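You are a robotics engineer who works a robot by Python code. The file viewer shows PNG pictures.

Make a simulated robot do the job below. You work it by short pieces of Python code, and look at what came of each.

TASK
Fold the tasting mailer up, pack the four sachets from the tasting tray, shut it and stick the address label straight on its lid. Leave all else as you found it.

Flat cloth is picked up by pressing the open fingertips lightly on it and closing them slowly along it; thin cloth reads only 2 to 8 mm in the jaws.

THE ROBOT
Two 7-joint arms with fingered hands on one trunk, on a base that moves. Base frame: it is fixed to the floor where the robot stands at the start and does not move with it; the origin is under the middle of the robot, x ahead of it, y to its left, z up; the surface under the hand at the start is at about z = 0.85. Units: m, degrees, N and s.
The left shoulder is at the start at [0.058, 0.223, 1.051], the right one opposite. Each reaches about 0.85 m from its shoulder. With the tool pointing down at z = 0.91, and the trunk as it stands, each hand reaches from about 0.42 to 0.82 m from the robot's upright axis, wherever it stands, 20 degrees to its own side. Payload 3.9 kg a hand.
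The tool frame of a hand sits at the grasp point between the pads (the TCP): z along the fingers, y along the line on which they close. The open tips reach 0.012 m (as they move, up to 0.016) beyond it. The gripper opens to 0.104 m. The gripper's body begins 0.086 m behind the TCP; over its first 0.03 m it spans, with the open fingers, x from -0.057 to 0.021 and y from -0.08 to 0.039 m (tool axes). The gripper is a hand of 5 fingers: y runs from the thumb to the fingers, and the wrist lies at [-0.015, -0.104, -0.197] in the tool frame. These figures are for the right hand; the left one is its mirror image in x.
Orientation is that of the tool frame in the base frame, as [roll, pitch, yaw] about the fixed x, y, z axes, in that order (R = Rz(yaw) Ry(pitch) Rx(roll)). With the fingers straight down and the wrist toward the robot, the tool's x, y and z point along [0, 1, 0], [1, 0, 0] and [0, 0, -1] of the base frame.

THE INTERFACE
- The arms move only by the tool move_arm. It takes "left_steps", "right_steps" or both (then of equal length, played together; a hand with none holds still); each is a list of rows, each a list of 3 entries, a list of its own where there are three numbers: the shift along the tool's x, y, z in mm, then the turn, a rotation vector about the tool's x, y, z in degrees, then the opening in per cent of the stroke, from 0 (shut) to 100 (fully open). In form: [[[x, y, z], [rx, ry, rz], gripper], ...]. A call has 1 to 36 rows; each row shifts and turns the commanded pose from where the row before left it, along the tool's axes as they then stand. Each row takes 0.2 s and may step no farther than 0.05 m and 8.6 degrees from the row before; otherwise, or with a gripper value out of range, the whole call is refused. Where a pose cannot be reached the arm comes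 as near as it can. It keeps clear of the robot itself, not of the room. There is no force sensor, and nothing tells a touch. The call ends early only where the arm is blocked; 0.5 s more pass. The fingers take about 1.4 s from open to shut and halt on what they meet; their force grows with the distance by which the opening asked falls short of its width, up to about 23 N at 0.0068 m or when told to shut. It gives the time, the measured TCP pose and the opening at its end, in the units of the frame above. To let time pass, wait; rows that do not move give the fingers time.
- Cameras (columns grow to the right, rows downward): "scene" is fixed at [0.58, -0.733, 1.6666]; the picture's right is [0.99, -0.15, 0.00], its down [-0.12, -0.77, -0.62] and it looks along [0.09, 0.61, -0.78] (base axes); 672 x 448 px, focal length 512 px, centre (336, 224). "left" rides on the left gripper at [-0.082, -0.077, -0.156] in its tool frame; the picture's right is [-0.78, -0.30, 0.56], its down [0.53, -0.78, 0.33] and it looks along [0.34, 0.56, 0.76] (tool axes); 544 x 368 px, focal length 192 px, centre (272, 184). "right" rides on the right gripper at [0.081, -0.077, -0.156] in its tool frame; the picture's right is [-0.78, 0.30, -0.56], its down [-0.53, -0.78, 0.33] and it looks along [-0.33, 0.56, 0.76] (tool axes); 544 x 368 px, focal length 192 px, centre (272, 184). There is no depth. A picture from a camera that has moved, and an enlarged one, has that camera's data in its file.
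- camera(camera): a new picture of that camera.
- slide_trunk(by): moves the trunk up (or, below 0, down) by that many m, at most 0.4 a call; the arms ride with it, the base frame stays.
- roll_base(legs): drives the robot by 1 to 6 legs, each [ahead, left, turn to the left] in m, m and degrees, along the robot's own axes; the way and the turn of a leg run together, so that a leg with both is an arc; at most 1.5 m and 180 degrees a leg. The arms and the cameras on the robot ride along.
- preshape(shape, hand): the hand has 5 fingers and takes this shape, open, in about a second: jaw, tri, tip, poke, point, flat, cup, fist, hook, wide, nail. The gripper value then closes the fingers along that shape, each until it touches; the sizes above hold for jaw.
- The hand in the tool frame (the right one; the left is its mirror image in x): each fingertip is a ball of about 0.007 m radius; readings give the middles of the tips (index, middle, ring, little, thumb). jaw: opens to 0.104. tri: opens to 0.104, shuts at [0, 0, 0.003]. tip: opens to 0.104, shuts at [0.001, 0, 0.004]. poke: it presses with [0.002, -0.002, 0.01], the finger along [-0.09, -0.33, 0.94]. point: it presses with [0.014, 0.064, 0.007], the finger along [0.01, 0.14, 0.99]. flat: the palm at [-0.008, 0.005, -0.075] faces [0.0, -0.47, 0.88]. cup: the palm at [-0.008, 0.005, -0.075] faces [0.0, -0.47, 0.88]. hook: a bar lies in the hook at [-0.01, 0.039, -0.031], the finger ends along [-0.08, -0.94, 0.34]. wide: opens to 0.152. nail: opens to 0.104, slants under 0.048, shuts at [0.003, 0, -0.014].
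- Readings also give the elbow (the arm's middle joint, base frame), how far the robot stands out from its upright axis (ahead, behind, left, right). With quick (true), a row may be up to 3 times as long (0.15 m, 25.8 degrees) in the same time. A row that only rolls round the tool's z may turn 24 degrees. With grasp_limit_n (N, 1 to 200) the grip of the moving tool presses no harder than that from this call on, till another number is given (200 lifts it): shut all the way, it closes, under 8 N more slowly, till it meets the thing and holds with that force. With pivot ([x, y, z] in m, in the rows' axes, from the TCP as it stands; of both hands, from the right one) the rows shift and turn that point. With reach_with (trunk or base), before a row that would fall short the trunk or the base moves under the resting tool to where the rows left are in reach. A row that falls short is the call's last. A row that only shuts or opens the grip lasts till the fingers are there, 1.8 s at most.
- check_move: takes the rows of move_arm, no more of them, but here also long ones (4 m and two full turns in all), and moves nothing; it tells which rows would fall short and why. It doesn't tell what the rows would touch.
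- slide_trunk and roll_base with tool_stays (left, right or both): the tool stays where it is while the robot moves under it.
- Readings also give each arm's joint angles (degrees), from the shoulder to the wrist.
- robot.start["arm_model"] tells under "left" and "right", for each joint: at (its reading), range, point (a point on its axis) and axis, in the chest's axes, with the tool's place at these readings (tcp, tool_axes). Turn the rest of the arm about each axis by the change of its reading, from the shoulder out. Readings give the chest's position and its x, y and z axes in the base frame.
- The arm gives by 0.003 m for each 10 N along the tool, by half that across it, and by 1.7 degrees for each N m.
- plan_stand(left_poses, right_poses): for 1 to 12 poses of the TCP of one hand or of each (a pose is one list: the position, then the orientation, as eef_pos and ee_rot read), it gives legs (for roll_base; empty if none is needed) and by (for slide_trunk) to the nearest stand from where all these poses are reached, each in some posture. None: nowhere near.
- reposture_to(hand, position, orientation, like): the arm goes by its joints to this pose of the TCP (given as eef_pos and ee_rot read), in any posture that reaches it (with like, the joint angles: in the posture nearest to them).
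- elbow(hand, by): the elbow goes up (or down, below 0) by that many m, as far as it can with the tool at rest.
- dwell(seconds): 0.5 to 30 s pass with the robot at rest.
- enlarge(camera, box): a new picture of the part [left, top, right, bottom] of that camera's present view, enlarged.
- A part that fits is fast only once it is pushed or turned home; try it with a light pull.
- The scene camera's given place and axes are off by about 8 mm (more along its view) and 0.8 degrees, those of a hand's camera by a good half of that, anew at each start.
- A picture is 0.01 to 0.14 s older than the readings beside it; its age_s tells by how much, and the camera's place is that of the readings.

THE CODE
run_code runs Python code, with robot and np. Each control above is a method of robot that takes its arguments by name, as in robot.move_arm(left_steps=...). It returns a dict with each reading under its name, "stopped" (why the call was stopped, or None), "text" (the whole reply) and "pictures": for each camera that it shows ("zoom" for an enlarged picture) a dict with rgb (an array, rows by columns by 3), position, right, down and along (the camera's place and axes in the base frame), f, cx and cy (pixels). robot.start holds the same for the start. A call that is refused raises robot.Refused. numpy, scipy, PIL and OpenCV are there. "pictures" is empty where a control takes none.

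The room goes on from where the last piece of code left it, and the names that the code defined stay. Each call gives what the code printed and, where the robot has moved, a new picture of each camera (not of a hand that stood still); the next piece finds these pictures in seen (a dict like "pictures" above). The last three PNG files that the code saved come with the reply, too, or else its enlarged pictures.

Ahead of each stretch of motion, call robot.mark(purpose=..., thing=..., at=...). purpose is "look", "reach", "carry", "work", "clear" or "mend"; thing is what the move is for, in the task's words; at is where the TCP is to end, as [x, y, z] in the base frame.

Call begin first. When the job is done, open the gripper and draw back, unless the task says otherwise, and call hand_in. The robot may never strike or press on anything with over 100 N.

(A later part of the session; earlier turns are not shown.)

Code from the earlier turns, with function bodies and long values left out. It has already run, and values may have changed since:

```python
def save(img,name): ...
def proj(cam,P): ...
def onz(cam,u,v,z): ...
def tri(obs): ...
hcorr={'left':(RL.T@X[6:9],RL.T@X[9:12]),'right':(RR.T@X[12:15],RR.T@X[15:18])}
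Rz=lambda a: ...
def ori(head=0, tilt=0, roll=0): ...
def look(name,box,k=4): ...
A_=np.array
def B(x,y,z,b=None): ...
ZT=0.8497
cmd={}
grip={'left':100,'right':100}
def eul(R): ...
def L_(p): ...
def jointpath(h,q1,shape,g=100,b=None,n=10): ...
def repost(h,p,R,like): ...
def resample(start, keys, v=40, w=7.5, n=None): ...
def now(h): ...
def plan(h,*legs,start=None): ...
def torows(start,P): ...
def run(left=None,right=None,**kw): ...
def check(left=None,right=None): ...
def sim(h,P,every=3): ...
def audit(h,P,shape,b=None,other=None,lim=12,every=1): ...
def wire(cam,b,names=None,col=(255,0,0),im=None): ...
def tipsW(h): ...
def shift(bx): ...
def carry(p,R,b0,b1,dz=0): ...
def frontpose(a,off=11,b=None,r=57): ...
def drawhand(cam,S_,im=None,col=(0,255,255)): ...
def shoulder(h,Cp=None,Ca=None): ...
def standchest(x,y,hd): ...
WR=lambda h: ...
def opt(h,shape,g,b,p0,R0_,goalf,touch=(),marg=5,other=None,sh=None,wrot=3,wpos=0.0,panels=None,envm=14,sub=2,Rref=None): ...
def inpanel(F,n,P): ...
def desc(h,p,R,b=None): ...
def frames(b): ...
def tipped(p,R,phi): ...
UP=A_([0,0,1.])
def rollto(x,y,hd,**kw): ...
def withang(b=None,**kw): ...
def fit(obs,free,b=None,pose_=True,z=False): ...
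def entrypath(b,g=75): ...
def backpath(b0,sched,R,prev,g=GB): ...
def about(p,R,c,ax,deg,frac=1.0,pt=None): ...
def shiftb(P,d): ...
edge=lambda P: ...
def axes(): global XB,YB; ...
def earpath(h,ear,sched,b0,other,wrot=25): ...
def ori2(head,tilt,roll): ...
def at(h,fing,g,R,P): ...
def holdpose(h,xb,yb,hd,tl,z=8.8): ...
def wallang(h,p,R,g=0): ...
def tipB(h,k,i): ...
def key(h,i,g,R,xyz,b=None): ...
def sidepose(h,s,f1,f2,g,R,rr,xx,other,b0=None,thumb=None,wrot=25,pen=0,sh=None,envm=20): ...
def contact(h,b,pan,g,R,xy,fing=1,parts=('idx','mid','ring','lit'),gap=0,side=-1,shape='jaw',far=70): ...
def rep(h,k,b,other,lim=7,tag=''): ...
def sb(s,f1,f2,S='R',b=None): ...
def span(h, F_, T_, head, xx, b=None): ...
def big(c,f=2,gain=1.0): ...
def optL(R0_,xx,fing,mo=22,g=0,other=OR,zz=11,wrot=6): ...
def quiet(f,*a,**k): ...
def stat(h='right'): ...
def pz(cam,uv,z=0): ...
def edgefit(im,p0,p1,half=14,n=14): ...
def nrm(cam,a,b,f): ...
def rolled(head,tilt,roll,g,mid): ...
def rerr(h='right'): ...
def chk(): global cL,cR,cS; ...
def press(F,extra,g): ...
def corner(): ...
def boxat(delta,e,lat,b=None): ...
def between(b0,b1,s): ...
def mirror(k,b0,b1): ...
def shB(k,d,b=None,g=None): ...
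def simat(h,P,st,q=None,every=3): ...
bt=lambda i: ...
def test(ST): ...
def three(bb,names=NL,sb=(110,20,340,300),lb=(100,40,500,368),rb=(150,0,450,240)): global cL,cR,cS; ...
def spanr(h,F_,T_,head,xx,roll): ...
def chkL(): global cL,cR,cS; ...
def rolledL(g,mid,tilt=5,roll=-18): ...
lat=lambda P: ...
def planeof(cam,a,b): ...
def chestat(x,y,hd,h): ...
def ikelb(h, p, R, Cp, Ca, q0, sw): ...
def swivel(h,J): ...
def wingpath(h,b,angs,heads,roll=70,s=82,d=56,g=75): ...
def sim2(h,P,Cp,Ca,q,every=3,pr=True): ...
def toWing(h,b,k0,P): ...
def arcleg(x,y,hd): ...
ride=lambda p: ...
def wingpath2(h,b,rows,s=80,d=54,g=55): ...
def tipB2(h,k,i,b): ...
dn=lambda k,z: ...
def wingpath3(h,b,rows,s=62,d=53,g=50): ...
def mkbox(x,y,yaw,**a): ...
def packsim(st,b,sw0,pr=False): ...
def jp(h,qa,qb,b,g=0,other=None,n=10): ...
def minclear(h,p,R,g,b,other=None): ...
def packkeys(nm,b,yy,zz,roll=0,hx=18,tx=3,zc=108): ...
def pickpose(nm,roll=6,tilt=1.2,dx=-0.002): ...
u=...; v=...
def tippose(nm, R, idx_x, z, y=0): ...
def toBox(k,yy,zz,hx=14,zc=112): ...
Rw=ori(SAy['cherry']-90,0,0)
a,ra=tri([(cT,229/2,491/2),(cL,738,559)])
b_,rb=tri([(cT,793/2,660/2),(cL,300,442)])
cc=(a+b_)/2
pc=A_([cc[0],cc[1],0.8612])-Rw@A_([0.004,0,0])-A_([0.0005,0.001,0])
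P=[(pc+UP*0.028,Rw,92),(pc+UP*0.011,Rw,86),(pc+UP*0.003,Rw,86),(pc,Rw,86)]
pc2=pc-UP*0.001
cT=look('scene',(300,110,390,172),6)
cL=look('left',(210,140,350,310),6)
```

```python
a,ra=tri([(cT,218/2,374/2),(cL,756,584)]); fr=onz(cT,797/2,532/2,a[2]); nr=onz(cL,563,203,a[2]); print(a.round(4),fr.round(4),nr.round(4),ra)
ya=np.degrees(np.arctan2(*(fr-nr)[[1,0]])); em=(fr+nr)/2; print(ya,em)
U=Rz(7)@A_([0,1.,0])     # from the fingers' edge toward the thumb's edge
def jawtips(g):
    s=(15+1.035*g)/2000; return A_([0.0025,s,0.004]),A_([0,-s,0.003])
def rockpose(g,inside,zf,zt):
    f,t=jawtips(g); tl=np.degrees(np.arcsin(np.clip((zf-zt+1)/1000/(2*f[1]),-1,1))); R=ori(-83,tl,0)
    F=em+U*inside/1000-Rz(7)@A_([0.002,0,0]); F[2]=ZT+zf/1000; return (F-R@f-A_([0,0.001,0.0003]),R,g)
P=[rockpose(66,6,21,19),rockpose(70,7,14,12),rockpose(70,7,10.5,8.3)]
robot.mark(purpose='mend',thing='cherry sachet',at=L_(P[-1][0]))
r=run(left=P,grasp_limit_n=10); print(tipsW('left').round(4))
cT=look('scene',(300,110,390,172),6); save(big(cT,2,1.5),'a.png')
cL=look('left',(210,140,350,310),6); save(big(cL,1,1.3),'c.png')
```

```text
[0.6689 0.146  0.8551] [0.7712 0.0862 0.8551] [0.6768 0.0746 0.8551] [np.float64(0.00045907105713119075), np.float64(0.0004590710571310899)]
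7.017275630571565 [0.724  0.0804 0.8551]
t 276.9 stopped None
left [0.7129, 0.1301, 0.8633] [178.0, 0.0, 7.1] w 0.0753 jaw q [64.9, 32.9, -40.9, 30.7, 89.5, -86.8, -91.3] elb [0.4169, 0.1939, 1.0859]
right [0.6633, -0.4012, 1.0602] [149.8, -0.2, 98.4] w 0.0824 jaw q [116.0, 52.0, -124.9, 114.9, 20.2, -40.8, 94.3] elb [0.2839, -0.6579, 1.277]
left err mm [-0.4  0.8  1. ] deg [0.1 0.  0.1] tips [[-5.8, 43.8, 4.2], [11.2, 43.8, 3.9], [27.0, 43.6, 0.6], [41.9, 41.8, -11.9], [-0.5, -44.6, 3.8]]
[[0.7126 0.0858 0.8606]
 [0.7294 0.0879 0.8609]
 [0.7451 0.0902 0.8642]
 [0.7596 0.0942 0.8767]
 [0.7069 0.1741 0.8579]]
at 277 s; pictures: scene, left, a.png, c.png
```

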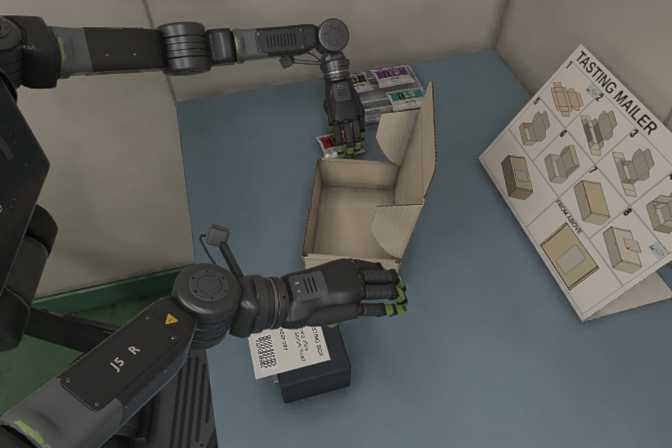

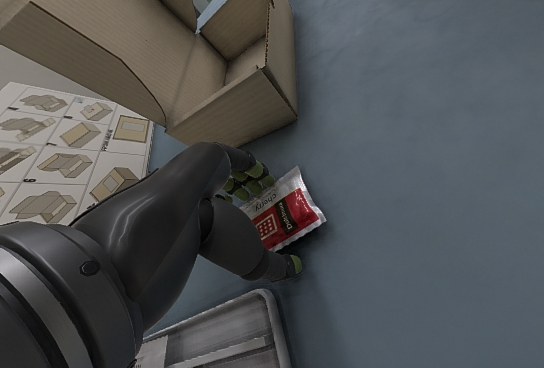

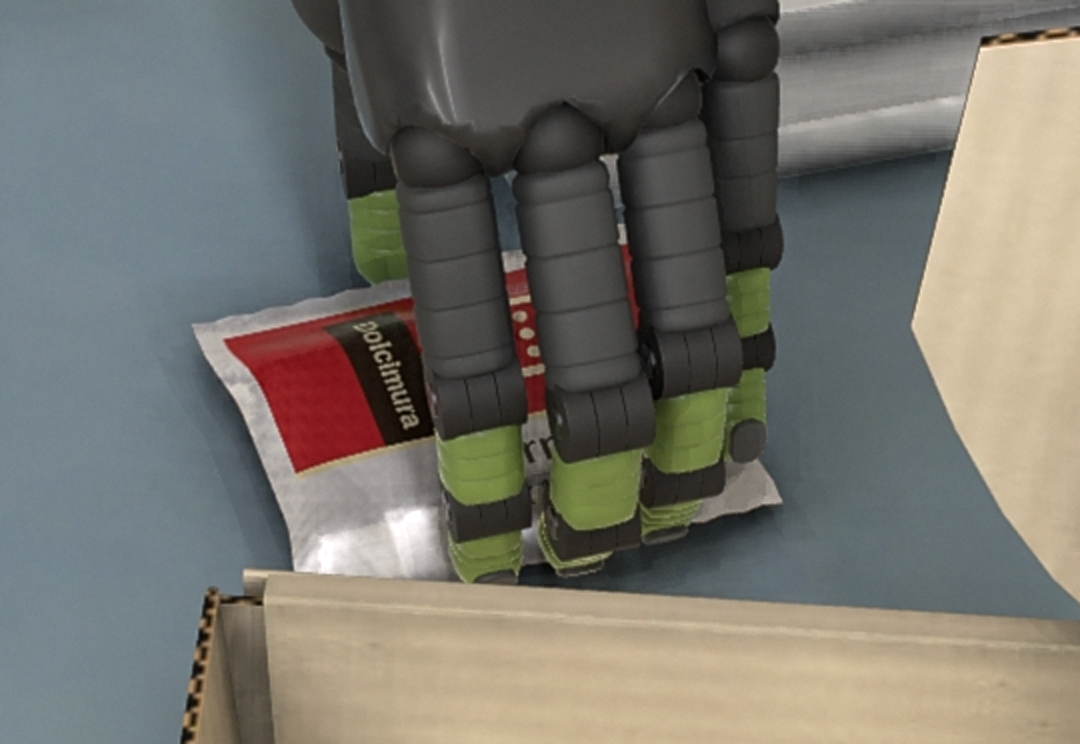

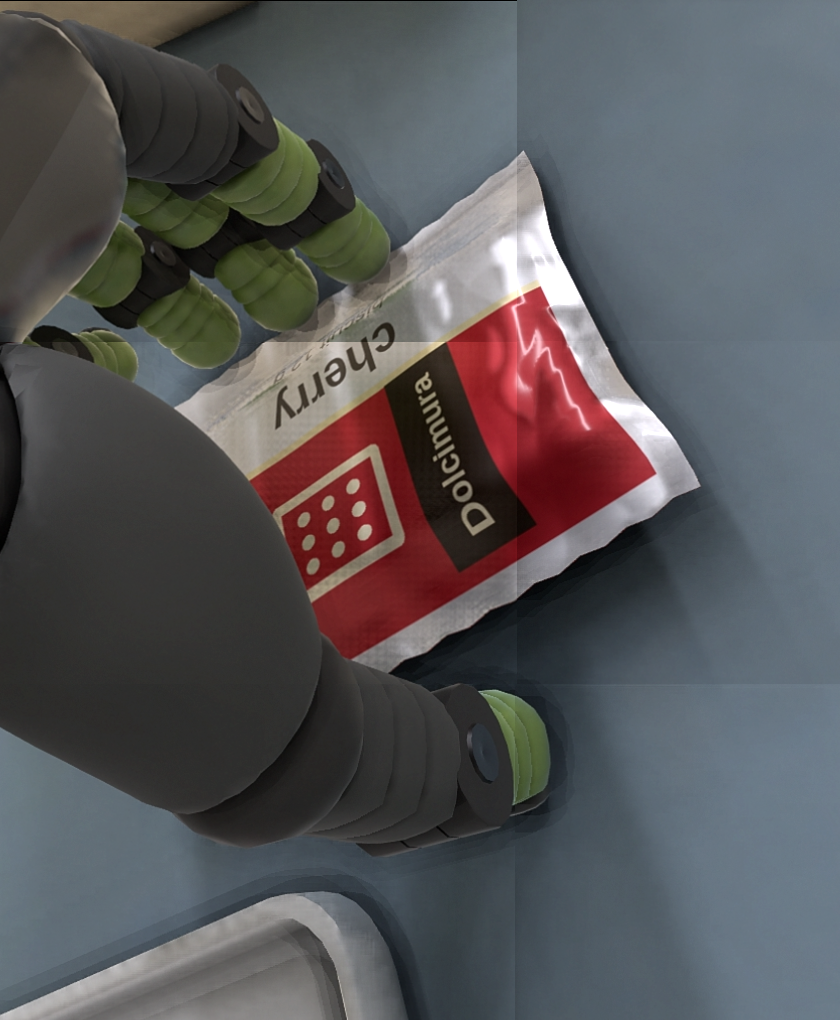

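```python
print(tri([(cT,191/2,324/2),(cL,701,487)])); print(onz(cL,524,151,0.852),onz(cT,782/2,502/2,0.852))
```

```text
(array([0.6648, 0.1516, 0.8635]), [np.float64(0.00040505380401357636), np.float64(0.0004050538040134449)])
[0.6772 0.0794 0.852 ] [0.7707 0.0978 0.852 ]
at 277 s; pictures: none, as the robot has not moved
```

```python
def rock2(g,T,zf,zt,hd=-81):
    f,t=jawtips(g); tl=np.degrees(np.arcsin(np.clip((zf-zt+0.5)/1000/(2*f[1]),-1,1))); R=ori(hd,tl,0)
    T=A_([T[0],T[1],ZT+zt/1000]); return (T-R@t-A_([-0.0005,0.001,0.0005]),R,g)
Tl=A_([0.7135,0.1485])
k=now('left')
P=[(k[0]+UP*0.009,k[1],72),rock2(74,Tl+[0,0.012],21,21),rock2(76,Tl,19,19.5)]
robot.mark(purpose='mend',thing='cherry sachet',at=L_(P[-1][0]))
r=run(left=P); print(tipsW('left').round(4))
cT=look('scene',(300,110,390,172),6); save(big(cT,2,1.5),'a.png')
cL=look('left',(210,140,350,310),6); save(big(cL,1,1.3),'c.png')
```

```text
t 277.8 stopped None
left [0.7221, 0.1032, 0.8716] [-180.0, 0.0, 8.9] w 0.0798 jaw q [64.7, 32.6, -44.0, 37.0, 89.3, -83.8, -83.1] elb [0.4156, 0.193, 1.091]
right [0.6632, -0.4011, 1.0603] [149.7, -0.1, 98.5] w 0.0824 jaw q [115.8, 52.0, -124.9, 114.9, 19.9, -40.8, 94.4] elb [0.2845, -0.6546, 1.2779]
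left err mm [ 0.8  2.  -0.1] deg [ 0.   0.  -0.1] tips [[-5.4, 46.3, 3.7], [10.6, 46.6, 4.1], [27.0, 46.2, 0.7], [41.8, 45.8, -13.7], [-0.5, -46.3, 3.1]]
[[0.7239 0.0566 0.8679]
 [0.7398 0.0588 0.8675]
 [0.7559 0.0617 0.8709]
 [0.7705 0.0644 0.8853]
 [0.7144 0.1489 0.8685]]
at 278 s; pictures: scene, left, a.png, c.png
```

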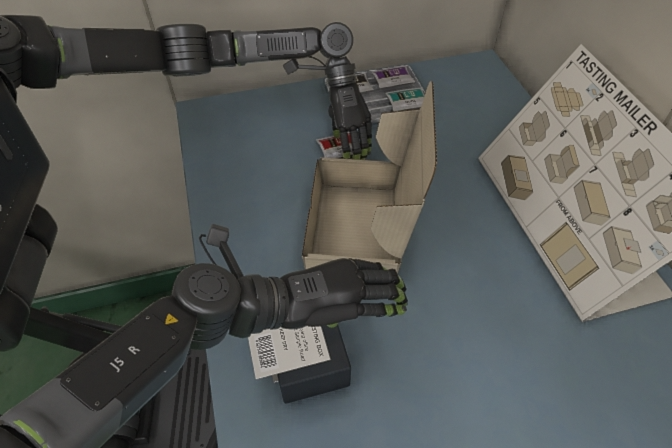

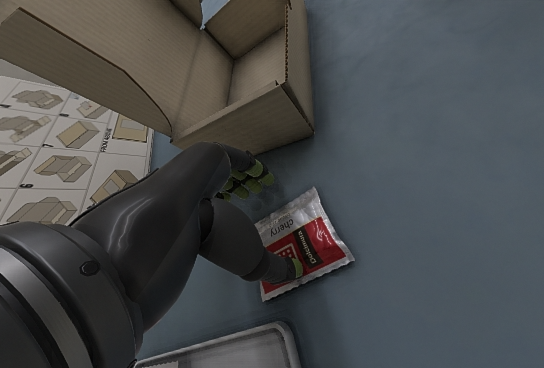

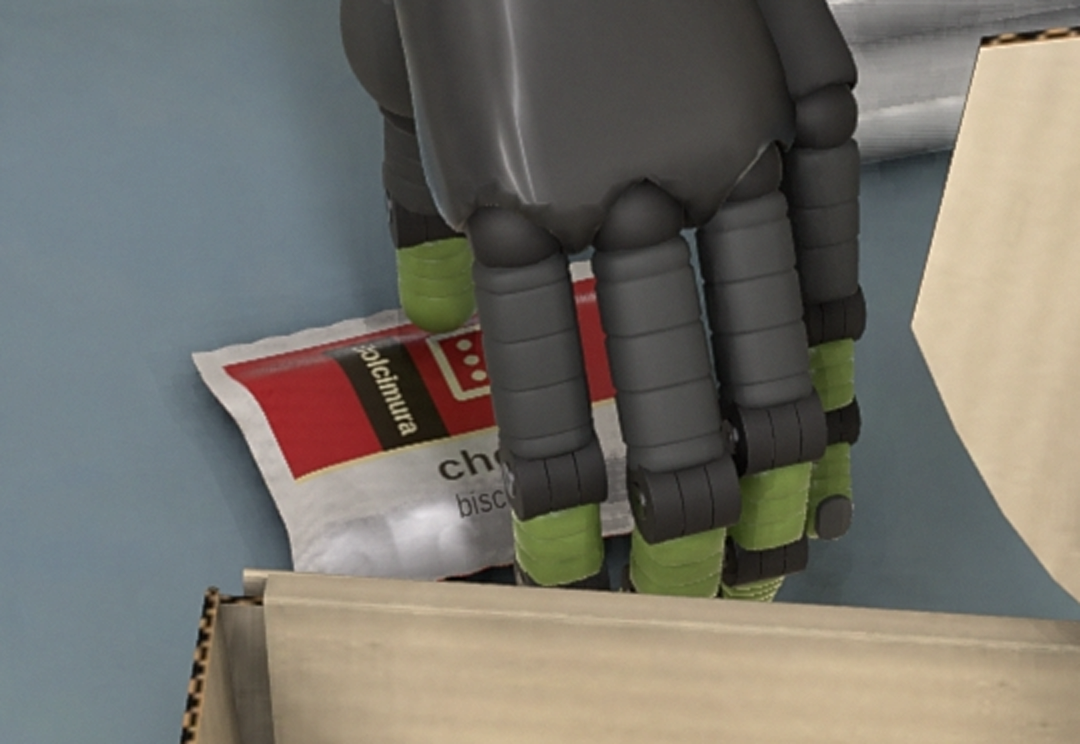

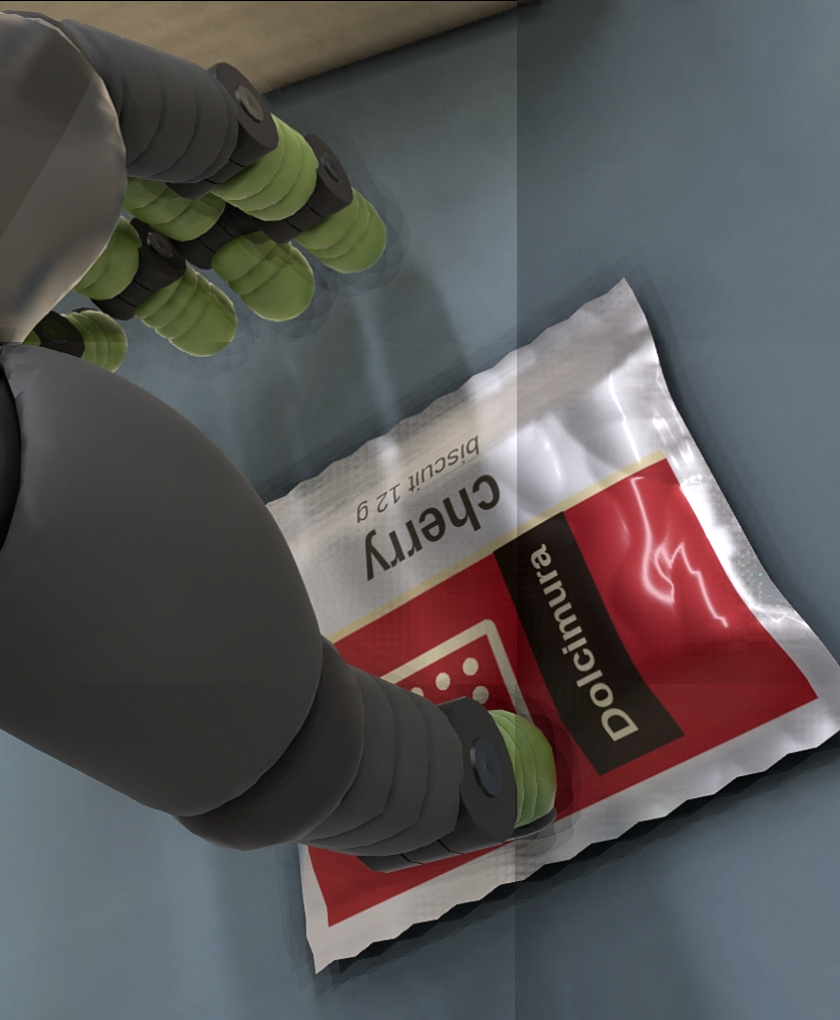

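```python
import inspect
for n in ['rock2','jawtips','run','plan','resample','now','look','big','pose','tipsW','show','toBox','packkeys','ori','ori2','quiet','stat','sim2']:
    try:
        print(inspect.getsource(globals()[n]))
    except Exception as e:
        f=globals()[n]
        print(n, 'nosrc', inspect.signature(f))
print(cmd, grip)
```

```text
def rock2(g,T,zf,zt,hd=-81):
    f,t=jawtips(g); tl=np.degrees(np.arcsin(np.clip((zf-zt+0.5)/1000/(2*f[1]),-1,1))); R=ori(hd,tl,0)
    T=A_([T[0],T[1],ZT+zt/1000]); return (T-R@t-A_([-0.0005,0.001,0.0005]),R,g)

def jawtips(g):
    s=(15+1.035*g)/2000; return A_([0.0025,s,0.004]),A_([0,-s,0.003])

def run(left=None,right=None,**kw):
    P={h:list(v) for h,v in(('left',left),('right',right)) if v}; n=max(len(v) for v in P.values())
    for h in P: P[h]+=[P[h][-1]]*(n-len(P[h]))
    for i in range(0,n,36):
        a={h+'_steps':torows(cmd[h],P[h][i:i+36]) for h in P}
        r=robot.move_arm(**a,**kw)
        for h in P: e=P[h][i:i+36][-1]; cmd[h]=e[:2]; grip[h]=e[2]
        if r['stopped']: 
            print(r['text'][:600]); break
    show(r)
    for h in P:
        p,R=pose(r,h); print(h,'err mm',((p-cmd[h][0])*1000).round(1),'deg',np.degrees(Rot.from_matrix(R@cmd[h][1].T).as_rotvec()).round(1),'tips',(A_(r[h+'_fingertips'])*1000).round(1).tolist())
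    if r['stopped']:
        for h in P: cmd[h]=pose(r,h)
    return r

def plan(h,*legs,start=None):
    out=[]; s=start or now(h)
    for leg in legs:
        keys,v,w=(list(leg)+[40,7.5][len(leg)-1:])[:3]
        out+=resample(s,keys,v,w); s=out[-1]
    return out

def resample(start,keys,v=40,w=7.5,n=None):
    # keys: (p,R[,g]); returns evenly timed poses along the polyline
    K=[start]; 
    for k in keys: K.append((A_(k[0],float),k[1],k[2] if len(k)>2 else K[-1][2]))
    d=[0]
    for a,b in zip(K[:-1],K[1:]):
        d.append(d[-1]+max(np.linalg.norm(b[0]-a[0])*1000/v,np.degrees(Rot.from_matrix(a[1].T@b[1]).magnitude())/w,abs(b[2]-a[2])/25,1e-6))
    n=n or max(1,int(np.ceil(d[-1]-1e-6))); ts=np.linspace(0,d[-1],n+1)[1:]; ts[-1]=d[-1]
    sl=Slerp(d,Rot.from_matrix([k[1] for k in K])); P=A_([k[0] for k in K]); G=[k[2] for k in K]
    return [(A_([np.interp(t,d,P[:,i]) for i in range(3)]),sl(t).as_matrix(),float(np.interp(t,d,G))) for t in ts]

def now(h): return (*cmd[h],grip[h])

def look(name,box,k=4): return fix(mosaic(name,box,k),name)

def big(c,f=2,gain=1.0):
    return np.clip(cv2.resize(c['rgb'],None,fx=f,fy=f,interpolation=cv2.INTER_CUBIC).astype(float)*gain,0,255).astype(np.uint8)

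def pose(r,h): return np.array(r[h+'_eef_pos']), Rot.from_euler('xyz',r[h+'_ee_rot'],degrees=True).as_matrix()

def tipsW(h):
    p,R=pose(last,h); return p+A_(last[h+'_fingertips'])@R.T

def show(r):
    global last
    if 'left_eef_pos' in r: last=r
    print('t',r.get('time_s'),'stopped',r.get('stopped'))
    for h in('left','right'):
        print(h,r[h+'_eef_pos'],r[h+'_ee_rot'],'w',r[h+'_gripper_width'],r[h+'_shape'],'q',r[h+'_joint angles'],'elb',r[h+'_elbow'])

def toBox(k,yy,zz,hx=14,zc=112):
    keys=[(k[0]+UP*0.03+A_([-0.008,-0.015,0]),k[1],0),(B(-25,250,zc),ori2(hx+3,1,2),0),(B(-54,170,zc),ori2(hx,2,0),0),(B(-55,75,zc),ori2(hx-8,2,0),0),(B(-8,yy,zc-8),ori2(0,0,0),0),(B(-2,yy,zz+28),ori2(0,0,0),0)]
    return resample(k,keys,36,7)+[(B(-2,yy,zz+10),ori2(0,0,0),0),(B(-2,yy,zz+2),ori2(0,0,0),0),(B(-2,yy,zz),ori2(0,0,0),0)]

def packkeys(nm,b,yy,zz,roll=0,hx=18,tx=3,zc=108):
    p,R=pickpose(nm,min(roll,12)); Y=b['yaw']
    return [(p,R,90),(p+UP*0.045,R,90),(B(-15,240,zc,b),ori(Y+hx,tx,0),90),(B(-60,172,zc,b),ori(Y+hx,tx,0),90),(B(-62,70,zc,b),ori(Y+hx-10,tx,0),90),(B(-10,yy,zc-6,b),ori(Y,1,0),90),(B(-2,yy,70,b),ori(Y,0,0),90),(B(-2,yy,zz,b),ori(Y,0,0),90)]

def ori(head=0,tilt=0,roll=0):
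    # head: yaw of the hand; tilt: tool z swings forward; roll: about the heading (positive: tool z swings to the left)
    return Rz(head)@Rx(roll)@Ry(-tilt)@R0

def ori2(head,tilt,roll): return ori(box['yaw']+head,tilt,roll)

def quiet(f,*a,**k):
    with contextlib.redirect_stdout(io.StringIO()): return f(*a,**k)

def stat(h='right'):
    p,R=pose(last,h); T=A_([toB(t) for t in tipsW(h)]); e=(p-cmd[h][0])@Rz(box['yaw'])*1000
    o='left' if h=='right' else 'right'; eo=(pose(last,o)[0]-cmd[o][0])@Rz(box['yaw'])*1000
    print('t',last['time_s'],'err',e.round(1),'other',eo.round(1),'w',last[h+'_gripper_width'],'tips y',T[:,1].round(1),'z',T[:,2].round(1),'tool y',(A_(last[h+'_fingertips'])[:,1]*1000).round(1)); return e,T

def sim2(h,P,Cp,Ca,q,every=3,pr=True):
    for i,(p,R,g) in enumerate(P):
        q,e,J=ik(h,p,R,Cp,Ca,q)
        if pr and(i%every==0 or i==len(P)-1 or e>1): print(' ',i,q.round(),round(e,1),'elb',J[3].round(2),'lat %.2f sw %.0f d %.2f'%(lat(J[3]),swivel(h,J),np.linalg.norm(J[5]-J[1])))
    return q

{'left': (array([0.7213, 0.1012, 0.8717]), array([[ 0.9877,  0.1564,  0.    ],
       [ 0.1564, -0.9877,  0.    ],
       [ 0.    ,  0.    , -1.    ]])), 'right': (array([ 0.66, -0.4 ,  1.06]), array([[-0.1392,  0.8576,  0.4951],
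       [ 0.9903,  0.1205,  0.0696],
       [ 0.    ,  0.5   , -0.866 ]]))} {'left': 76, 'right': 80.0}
at 278 s; pictures: none, as the robot has not moved
```

```python
r=robot.camera(camera='left'); cl=r['pictures']['left']
save(big(cl,2,1.0),'l.png') if False else None
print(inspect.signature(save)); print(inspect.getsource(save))
rs=robot.camera(camera='scene'); cs=rs['pictures']['scene']
u,v=proj(cs,A_([0.717,0.122,0.86])); print(u,v)
```

```text
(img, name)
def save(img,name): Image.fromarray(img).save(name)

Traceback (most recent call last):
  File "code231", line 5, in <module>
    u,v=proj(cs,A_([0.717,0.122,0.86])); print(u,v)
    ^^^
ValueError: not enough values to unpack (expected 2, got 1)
at 278 s; pictures: none, as the robot has not moved
```

```python
u,v=proj(cs,A_([0.717,0.122,0.86]))[0]; print(u,v)
save(big(cl,2,1.0),'l.png')
z=robot.enlarge(camera='scene',box=[int(u-66),int(v-50),int(u+66),int(v+38)])['pictures']['zoom']; save(z['rgb'],'z.png')
save(big(cs,2),'s.png')
print((tipsW('left')*1000).round(1))
```

```text
338.72546682028957 147.04290743041128
[[723.9  56.6 867.9]
 [739.8  58.8 867.5]
 [755.9  61.7 870.9]
 [770.5  64.4 885.3]
 [714.4 148.9 868.5]]
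at 278 s; pictures: l.png, z.png, s.png
```

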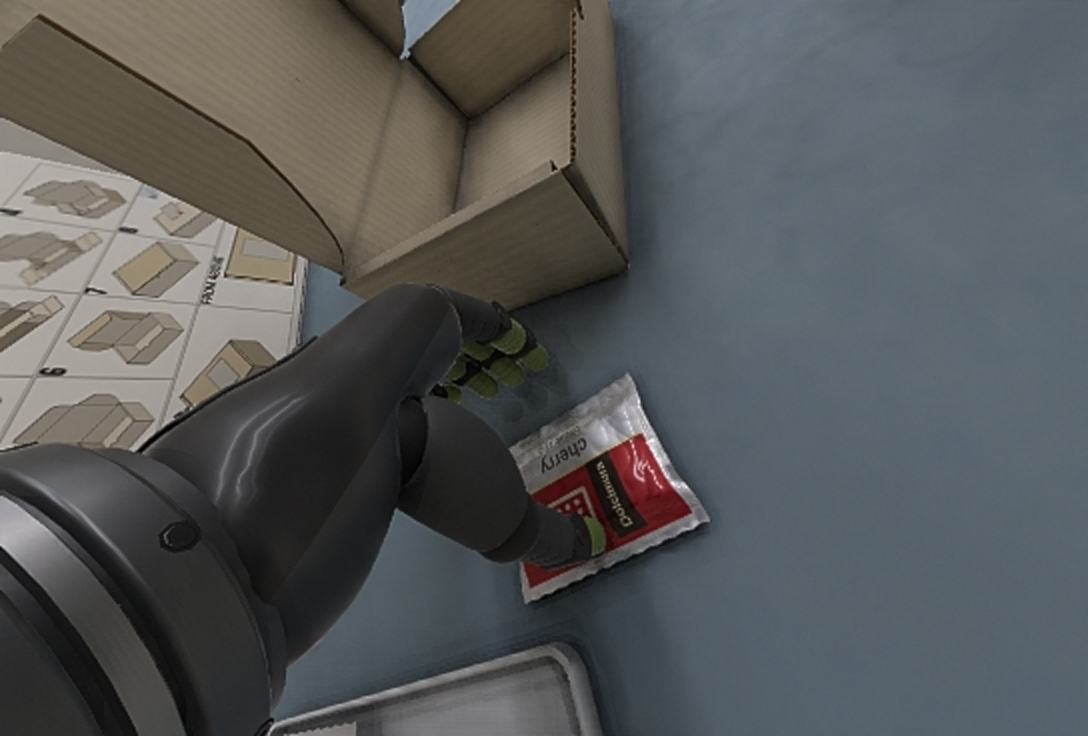

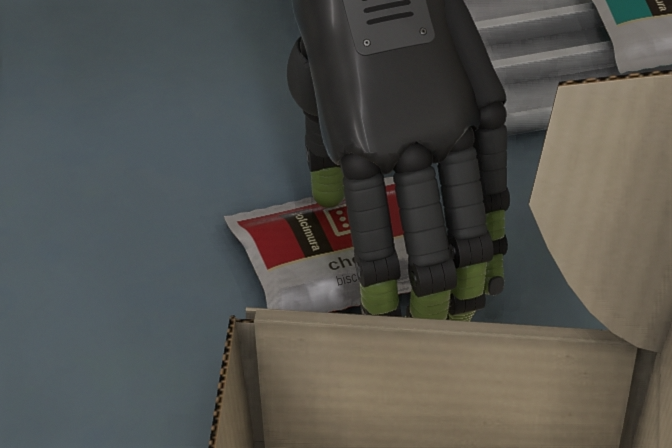

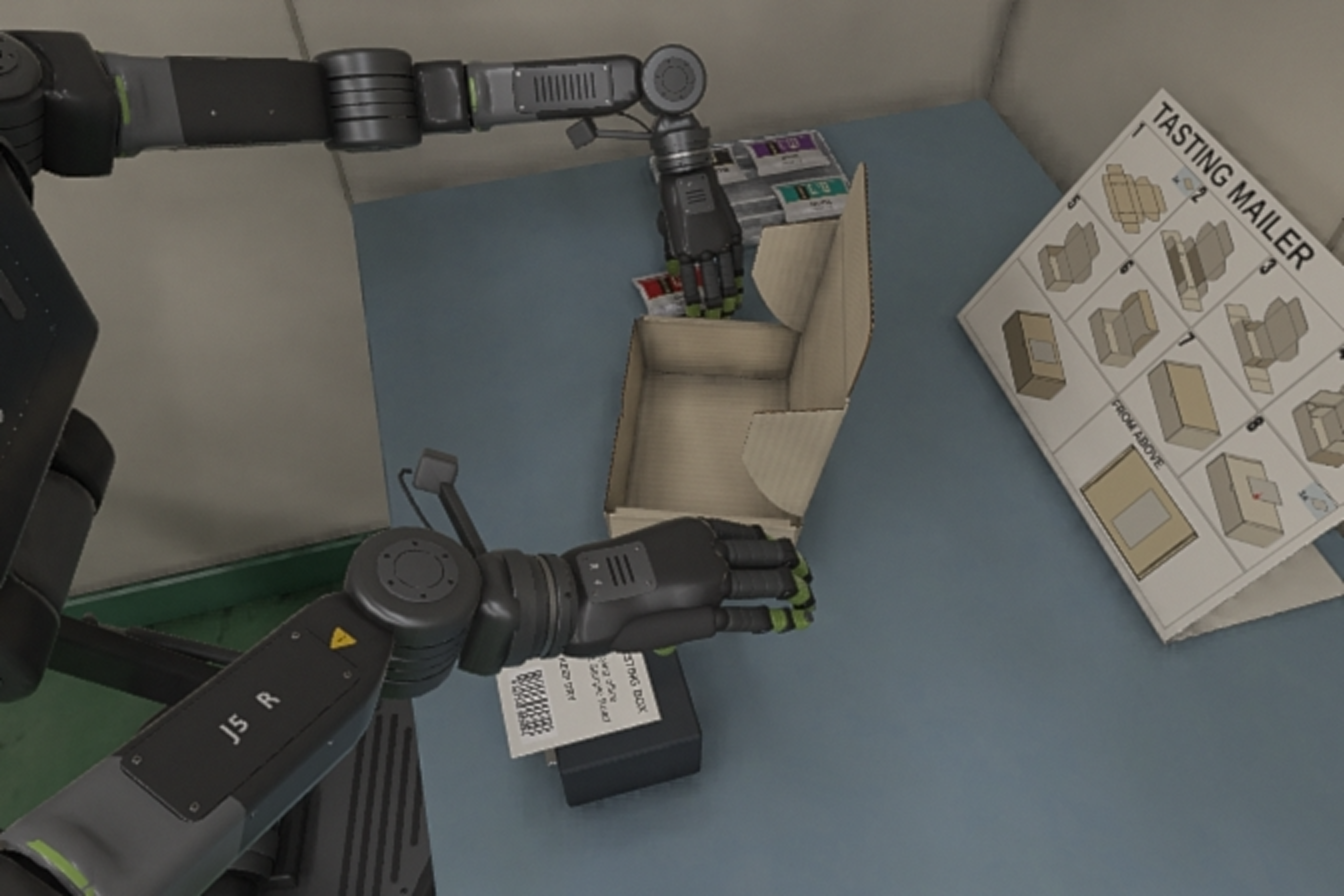

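```python
k=rock2(76,Tl,8.0,8.6)
robot.mark(purpose='mend',thing='cherry sachet',at=k[0].round(4).tolist())
r=run(left=resample(now('left'),[k],6,5))
print((tipsW('left')*1000).round(1))
c=look('left',[200,120,400,320],4); save(c['rgb'],'l.png')
z=robot.enlarge(camera='scene',box=[int(u-66),int(v-50),int(u+66),int(v+38)])['pictures']['zoom']; save(z['rgb'],'z.png')
```

```text
t 278.7 stopped None
left [0.7214, 0.0998, 0.8663] [-179.5, 0.0, 9.0] w 0.0782 jaw q [64.9, 31.7, -44.1, 35.4, 88.7, -83.2, -83.9] elb [0.416, 0.1895, 1.0859]
right [0.662, -0.402, 1.0608] [149.7, -0.1, 98.5] w 0.0824 jaw q [115.7, 51.8, -124.9, 114.6, 19.9, -40.6, 94.4] elb [0.2859, -0.6573, 1.2785]
left err mm [ 0.1 -1.4  5.6] deg [0.4 0.1 0. ] tips [[-5.4, 46.3, 3.7], [10.6, 46.6, 4.1], [27.0, 46.2, 0.7], [41.8, 45.8, -13.7], [0.2, -49.8, 2.3]]
[[723.3  53.3 862.2]
 [739.2  55.5 861.8]
 [755.3  58.4 865.2]
 [769.9  61.  879.6]
 [713.8 149.  864.4]]
at 279 s; pictures: scene, left, l.png, z.png
```

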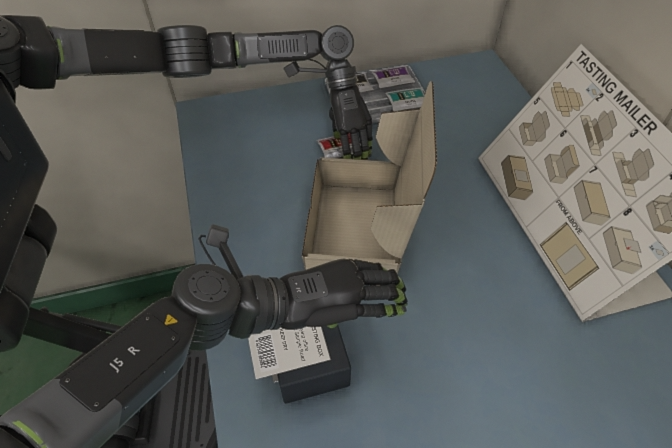

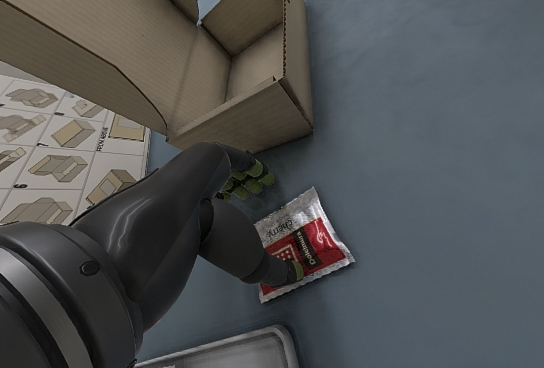

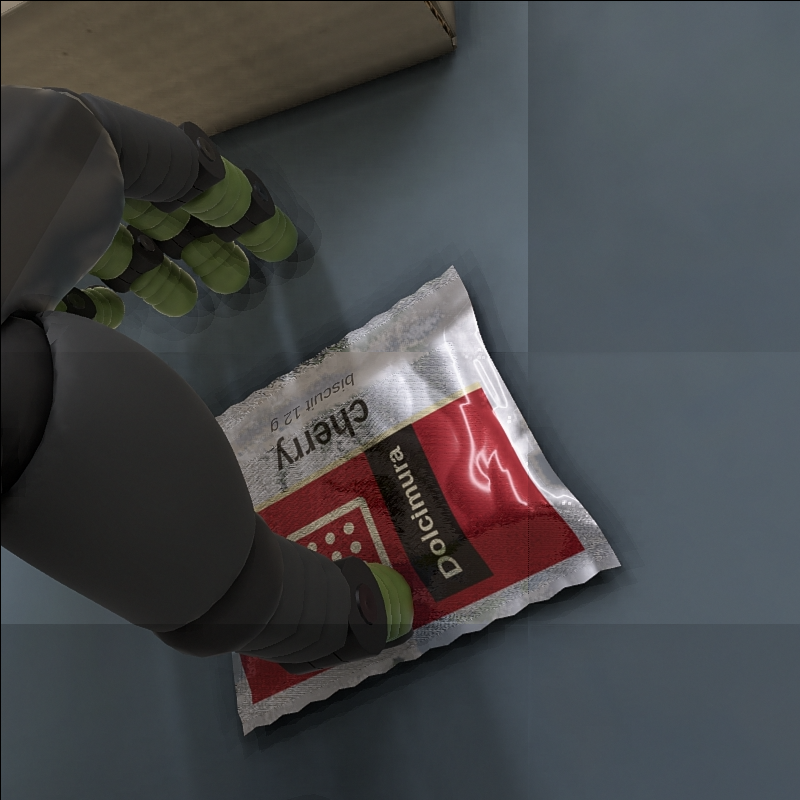

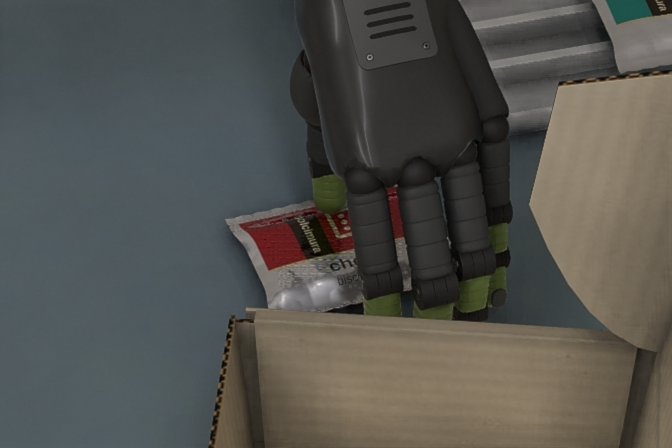

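```python
c0=dict(cl)
def P4(u,v): return (u,v)
for nm,(u0,v0),(u1,v1) in [('nearR',(315,187.3),(455,265)),('nearL',(355,260),(621,567)),('farL',(262.5,301.5),(245,735))]:
    for z in (0.852,0.856,0.862,0.868):
        print(nm,z,(onz(c0,u0,v0,z)*1000).round(1),(onz(c,u1,v1,z)*1000).round(1))
print(hcorr)
sc=look('scene',[300,120,380,175],6); save(sc['rgb'],'z.png')
```

```text
nearR 0.852 [676.5  79.3 852. ] [677.8  78.8 852. ]
nearR 0.856 [675.4  81.3 856. ] [676.7  80.8 856. ]
nearR 0.862 [673.8  84.3 862. ] [675.   83.7 862. ]
nearR 0.868 [672.2  87.3 868. ] [673.4  86.7 868. ]
nearL 0.852 [663.9 153.2 852. ] [665.2 151.9 852. ]
nearL 0.856 [663.1 153.5 856. ] [664.4 152.1 856. ]
nearL 0.862 [661.9 154.  862. ] [663.2 152.4 862. ]
nearL 0.868 [660.7 154.4 868. ] [662.  152.8 868. ]
farL 0.852 [760.8 169.6 852. ] [759.5 168.1 852. ]
farL 0.856 [757.8 169.5 856. ] [756.4 168.  856. ]
farL 0.862 [753.3 169.4 862. ] [751.8 167.7 862. ]
farL 0.868 [748.7 169.3 868. ] [747.2 167.5 868. ]
{'left': (array([0.0019, 0.0018, 0.0036]), array([ 0.0014,  0.0009, -0.0042])), 'right': (array([ 0.0011,  0.0026, -0.0053]), array([-0.0046, -0.0018,  0.0016]))}
at 279 s; pictures: z.png
```

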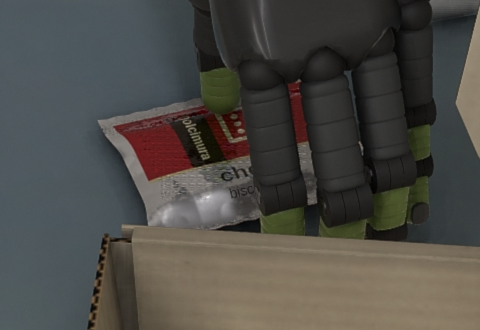

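```python
Tl2=[0.7125,0.1555]
k1=rock2(70,[0.7135,0.150],20,21); k2=rock2(70,Tl2,19,20); k3=rock2(70,Tl2,8.5,9.0)
robot.mark(purpose='mend',thing='cherry sachet',at=k3[0].round(4).tolist())
k1=rock2(76,[0.7135,0.150],20,21); k2=rock2(76,Tl2,19,20); k3=rock2(76,Tl2,8.5,9.0)
r=run(left=[k1,k2]+resample(k2,[k3],6,5))
print((tipsW('left')*1000).round(1))
c=look('left',[200,120,400,320],4); save(c['rgb'],'l.png')
sc=look('scene',[300,120,380,175],6); save(sc['rgb'],'z.png')
```

```text
t 279.9 stopped None
left [0.7218, 0.1077, 0.8624] [179.9, 0.1, 9.0] w 0.0795 jaw q [64.7, 31.7, -43.4, 33.8, 88.8, -83.6, -85.7] elb [0.4163, 0.1895, 1.0854]
right [0.6621, -0.4008, 1.0615] [149.7, -0.1, 98.5] w 0.0824 jaw q [115.8, 52.0, -124.9, 114.9, 20.0, -40.8, 94.4] elb [0.2821, -0.6528, 1.2788]
left err mm [ 1.5 -0.5  1.2] deg [-0.1  0.1  0. ] tips [[-5.4, 46.3, 3.7], [10.6, 46.6, 4.1], [27.0, 46.2, 0.7], [41.8, 45.8, -13.7], [0.8, -48.0, 2.7]]
[[723.7  61.1 858.8]
 [739.6  63.3 858.4]
 [755.7  66.3 861.7]
 [770.3  69.  876.1]
 [715.1 155.2 859.6]]
at 280 s; pictures: scene, left, l.png, z.png
```

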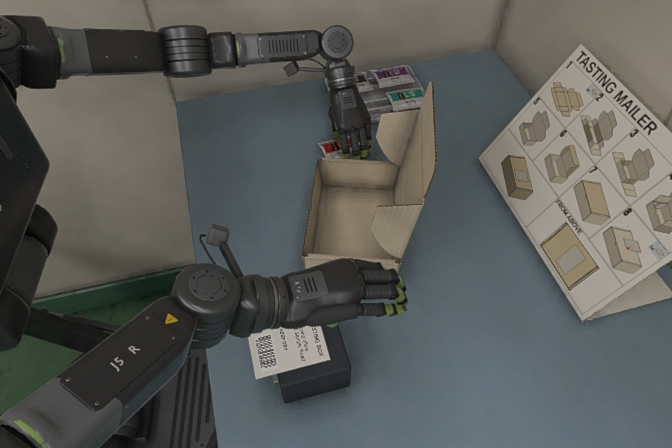

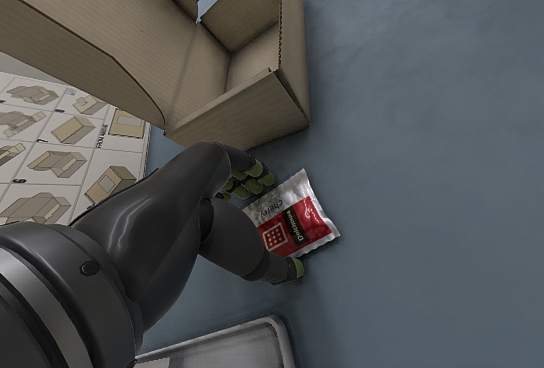

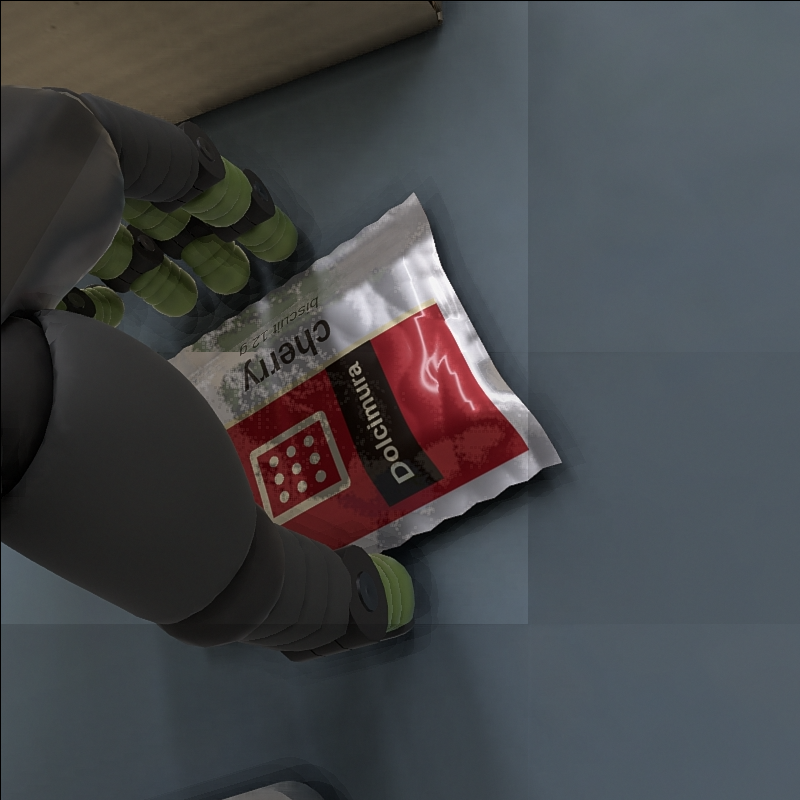

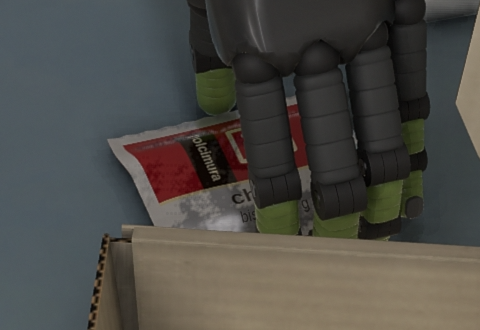

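```python
k4=rock2(74,Tl2,6.2,8.0); k5=rock2(66,Tl2,6.2,8.0)
robot.mark(purpose='mend',thing='cherry sachet',at=k5[0].round(4).tolist())
r=run(left=[k4,rock2(70,Tl2,6.2,8.0),k5])
print((tipsW('left')*1000).round(1))
c=look('left',[205,150,341,300],5); save(c['rgb'],'l.png')
sc=look('scene',[300,120,380,175],6); save(sc['rgb'],'z.png')
```

```text
t 281.0 stopped None
left [0.7192, 0.1104, 0.8612] [-179.6, -0.1, 9.0] w 0.073 jaw q [64.5, 32.2, -43.4, 34.4, 88.6, -83.6, -85.6] elb [0.4154, 0.1918, 1.0853]
right [0.6617, -0.4012, 1.0612] [149.7, -0.1, 98.5] w 0.0824 jaw q [115.8, 51.9, -124.9, 114.8, 19.9, -40.7, 94.4] elb [0.2834, -0.6584, 1.2804]
left err mm [-0.3 -2.9  1.7] deg [-0.5 -0.2 -0. ] tips [[-6.2, 42.4, 4.0], [10.3, 44.7, 3.4], [27.0, 38.8, -0.2], [43.4, 41.3, -11.7], [-0.3, -40.2, 4.4]]
[[719.7  67.6 856.9]
 [736.4  67.9 857.5]
 [751.9  76.3 861.2]
 [768.5  76.3 872.7]
 [712.6 150.1 857.1]]
at 281 s; pictures: scene, left, l.png, z.png
```

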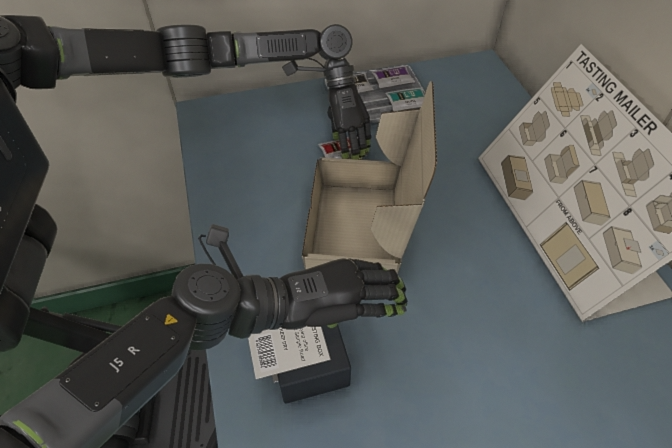

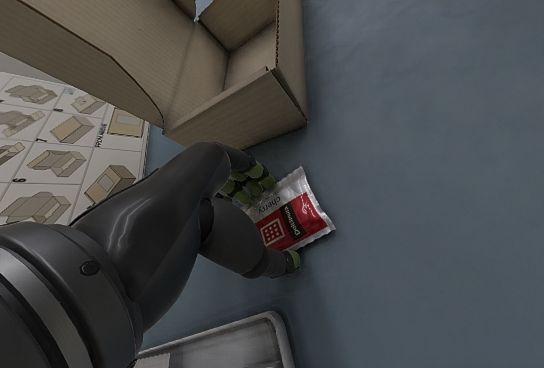

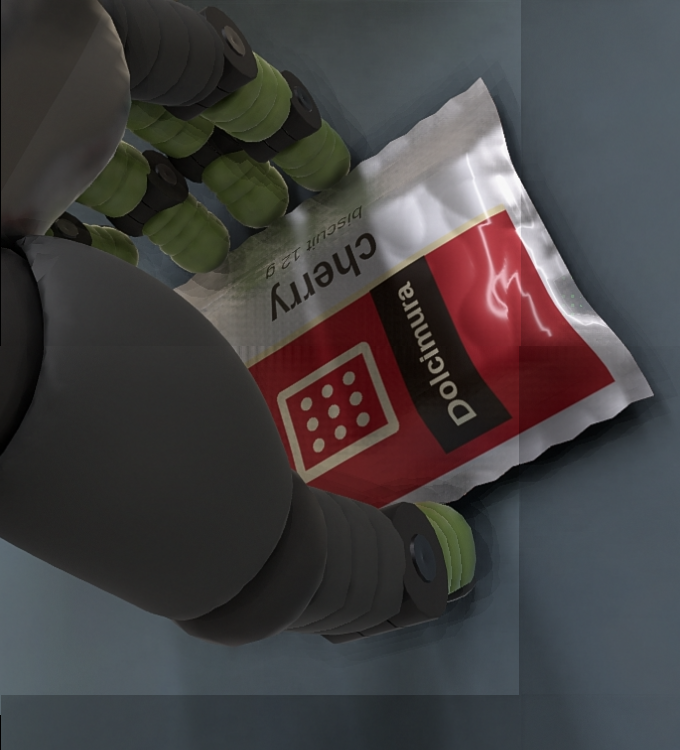

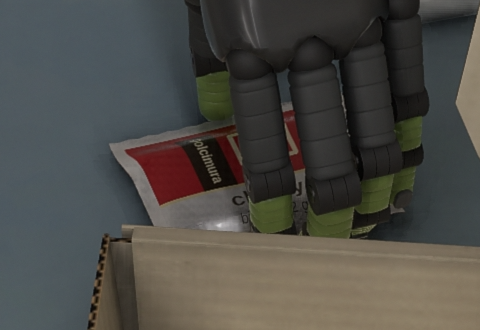

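```python
print(tri([(c,653,395),(sc,110,145)]))
# left edge: scene rays against left-camera edge line
for uv in [(160,131),(200,123),(230,117)]:
    for z in (0.853,0.856,0.859,0.862,0.865):
        P=onz(sc,*uv,z); print(uv,z,(P*1000).round(1),proj(c,P).round(0))
T=tipsW('left'); print(proj(c,T).round(0)); print(proj(sc,T).round(0))
```

```text
(array([0.6676, 0.1356, 0.8553]), [np.float64(0.0008137564374256304), np.float64(0.0008137564374257713)])
(160, 131) 0.853 [688.8 143.2 853. ] [[549. 480.]]
(160, 131) 0.856 [688.3 139.9 856. ] [[538. 459.]]
(160, 131) 0.859 [687.9 136.7 859. ] [[528. 437.]]
(160, 131) 0.862 [687.5 133.4 862. ] [[518. 415.]]
(160, 131) 0.865 [687.1 130.2 865. ] [[507. 392.]]
(200, 123) 0.853 [704.7 145.3 853. ] [[470. 517.]]
(200, 123) 0.856 [704.2 142.  856. ] [[460. 496.]]
(200, 123) 0.859 [703.7 138.8 859. ] [[450. 475.]]
(200, 123) 0.862 [703.2 135.5 862. ] [[440. 453.]]
(200, 123) 0.865 [702.8 132.2 865. ] [[429. 432.]]
(230, 117) 0.853 [716.6 146.9 853. ] [[413. 543.]]
(230, 117) 0.856 [716.1 143.6 856. ] [[404. 522.]]
(230, 117) 0.859 [715.6 140.3 859. ] [[394. 502.]]
(230, 117) 0.862 [715.1 137.  862. ] [[384. 481.]]
(230, 117) 0.865 [714.6 133.8 865. ] [[374. 460.]]
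[[316. 166.]
 [255. 196.]
 [196. 251.]
 [105. 265.]
 [425. 556.]]
[[271. 252.]
 [316. 246.]
 [353. 218.]
 [398. 191.]
 [218. 105.]]
at 281 s; pictures: none, as the robot has not moved
```

```python
def rock3(g,F,zf,zt,hd=-81):
    f,t=jawtips(g); tl=np.degrees(np.arcsin(np.clip((zf-zt+0.5)/1000/(2*f[1]),-1,1))); R=ori(hd,tl,0)
    F=A_([F[0],F[1],ZT+zf/1000]); return (F-R@f,R,g)
p,R,g=now('left'); Fc=(p+R@jawtips(g)[0]); print(Fc, (T[0]+T[1])/2)
Fr=[0.7285,0.0705]
ks=[rock3(g_,Fr,zf,zt) for g_,zf,zt in [(66,9.0,7.2),(62,9.0,7.2),(58,8.8,7.2)]]
robot.mark(purpose='mend',thing='cherry sachet',at=ks[-1][0].round(4).tolist())
r=run(left=ks)
print((tipsW('left')*1000).round(1))
c=look('left',[205,150,341,300],5); save(c['rgb'],'l.png')
sc=look('scene',[300,120,380,175],6); save(sc['rgb'],'z.png')
```

```text
[0.7285 0.0726 0.8549] [0.728  0.0677 0.8572]
t 282.2 stopped None
left [0.7198, 0.1079, 0.8644] [178.5, -0.2, 9.0] w 0.0577 jaw q [64.2, 32.1, -42.3, 34.0, 89.7, -83.7, -86.3] elb [0.4171, 0.189, 1.0813]
right [0.6617, -0.4009, 1.0615] [149.7, -0.1, 98.5] w 0.0824 jaw q [115.8, 51.9, -124.9, 114.8, 19.9, -40.7, 94.4] elb [0.2834, -0.6584, 1.2804]
left err mm [-0.3  0.6  3. ] deg [ 0.1 -0.2  0. ] tips [[-6.1, 35.6, 4.2], [11.2, 37.3, 3.6], [27.4, 33.5, 0.3], [42.1, 33.3, -11.6], [0.2, -37.6, 2.9]]
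[[719.4  71.7 861.1]
 [736.7  72.7 861.8]
 [752.1  79.1 865.1]
 [766.5  81.9 877. ]
 [714.1 145.  860.5]]
at 282 s; pictures: scene, left, l.png, z.png
```

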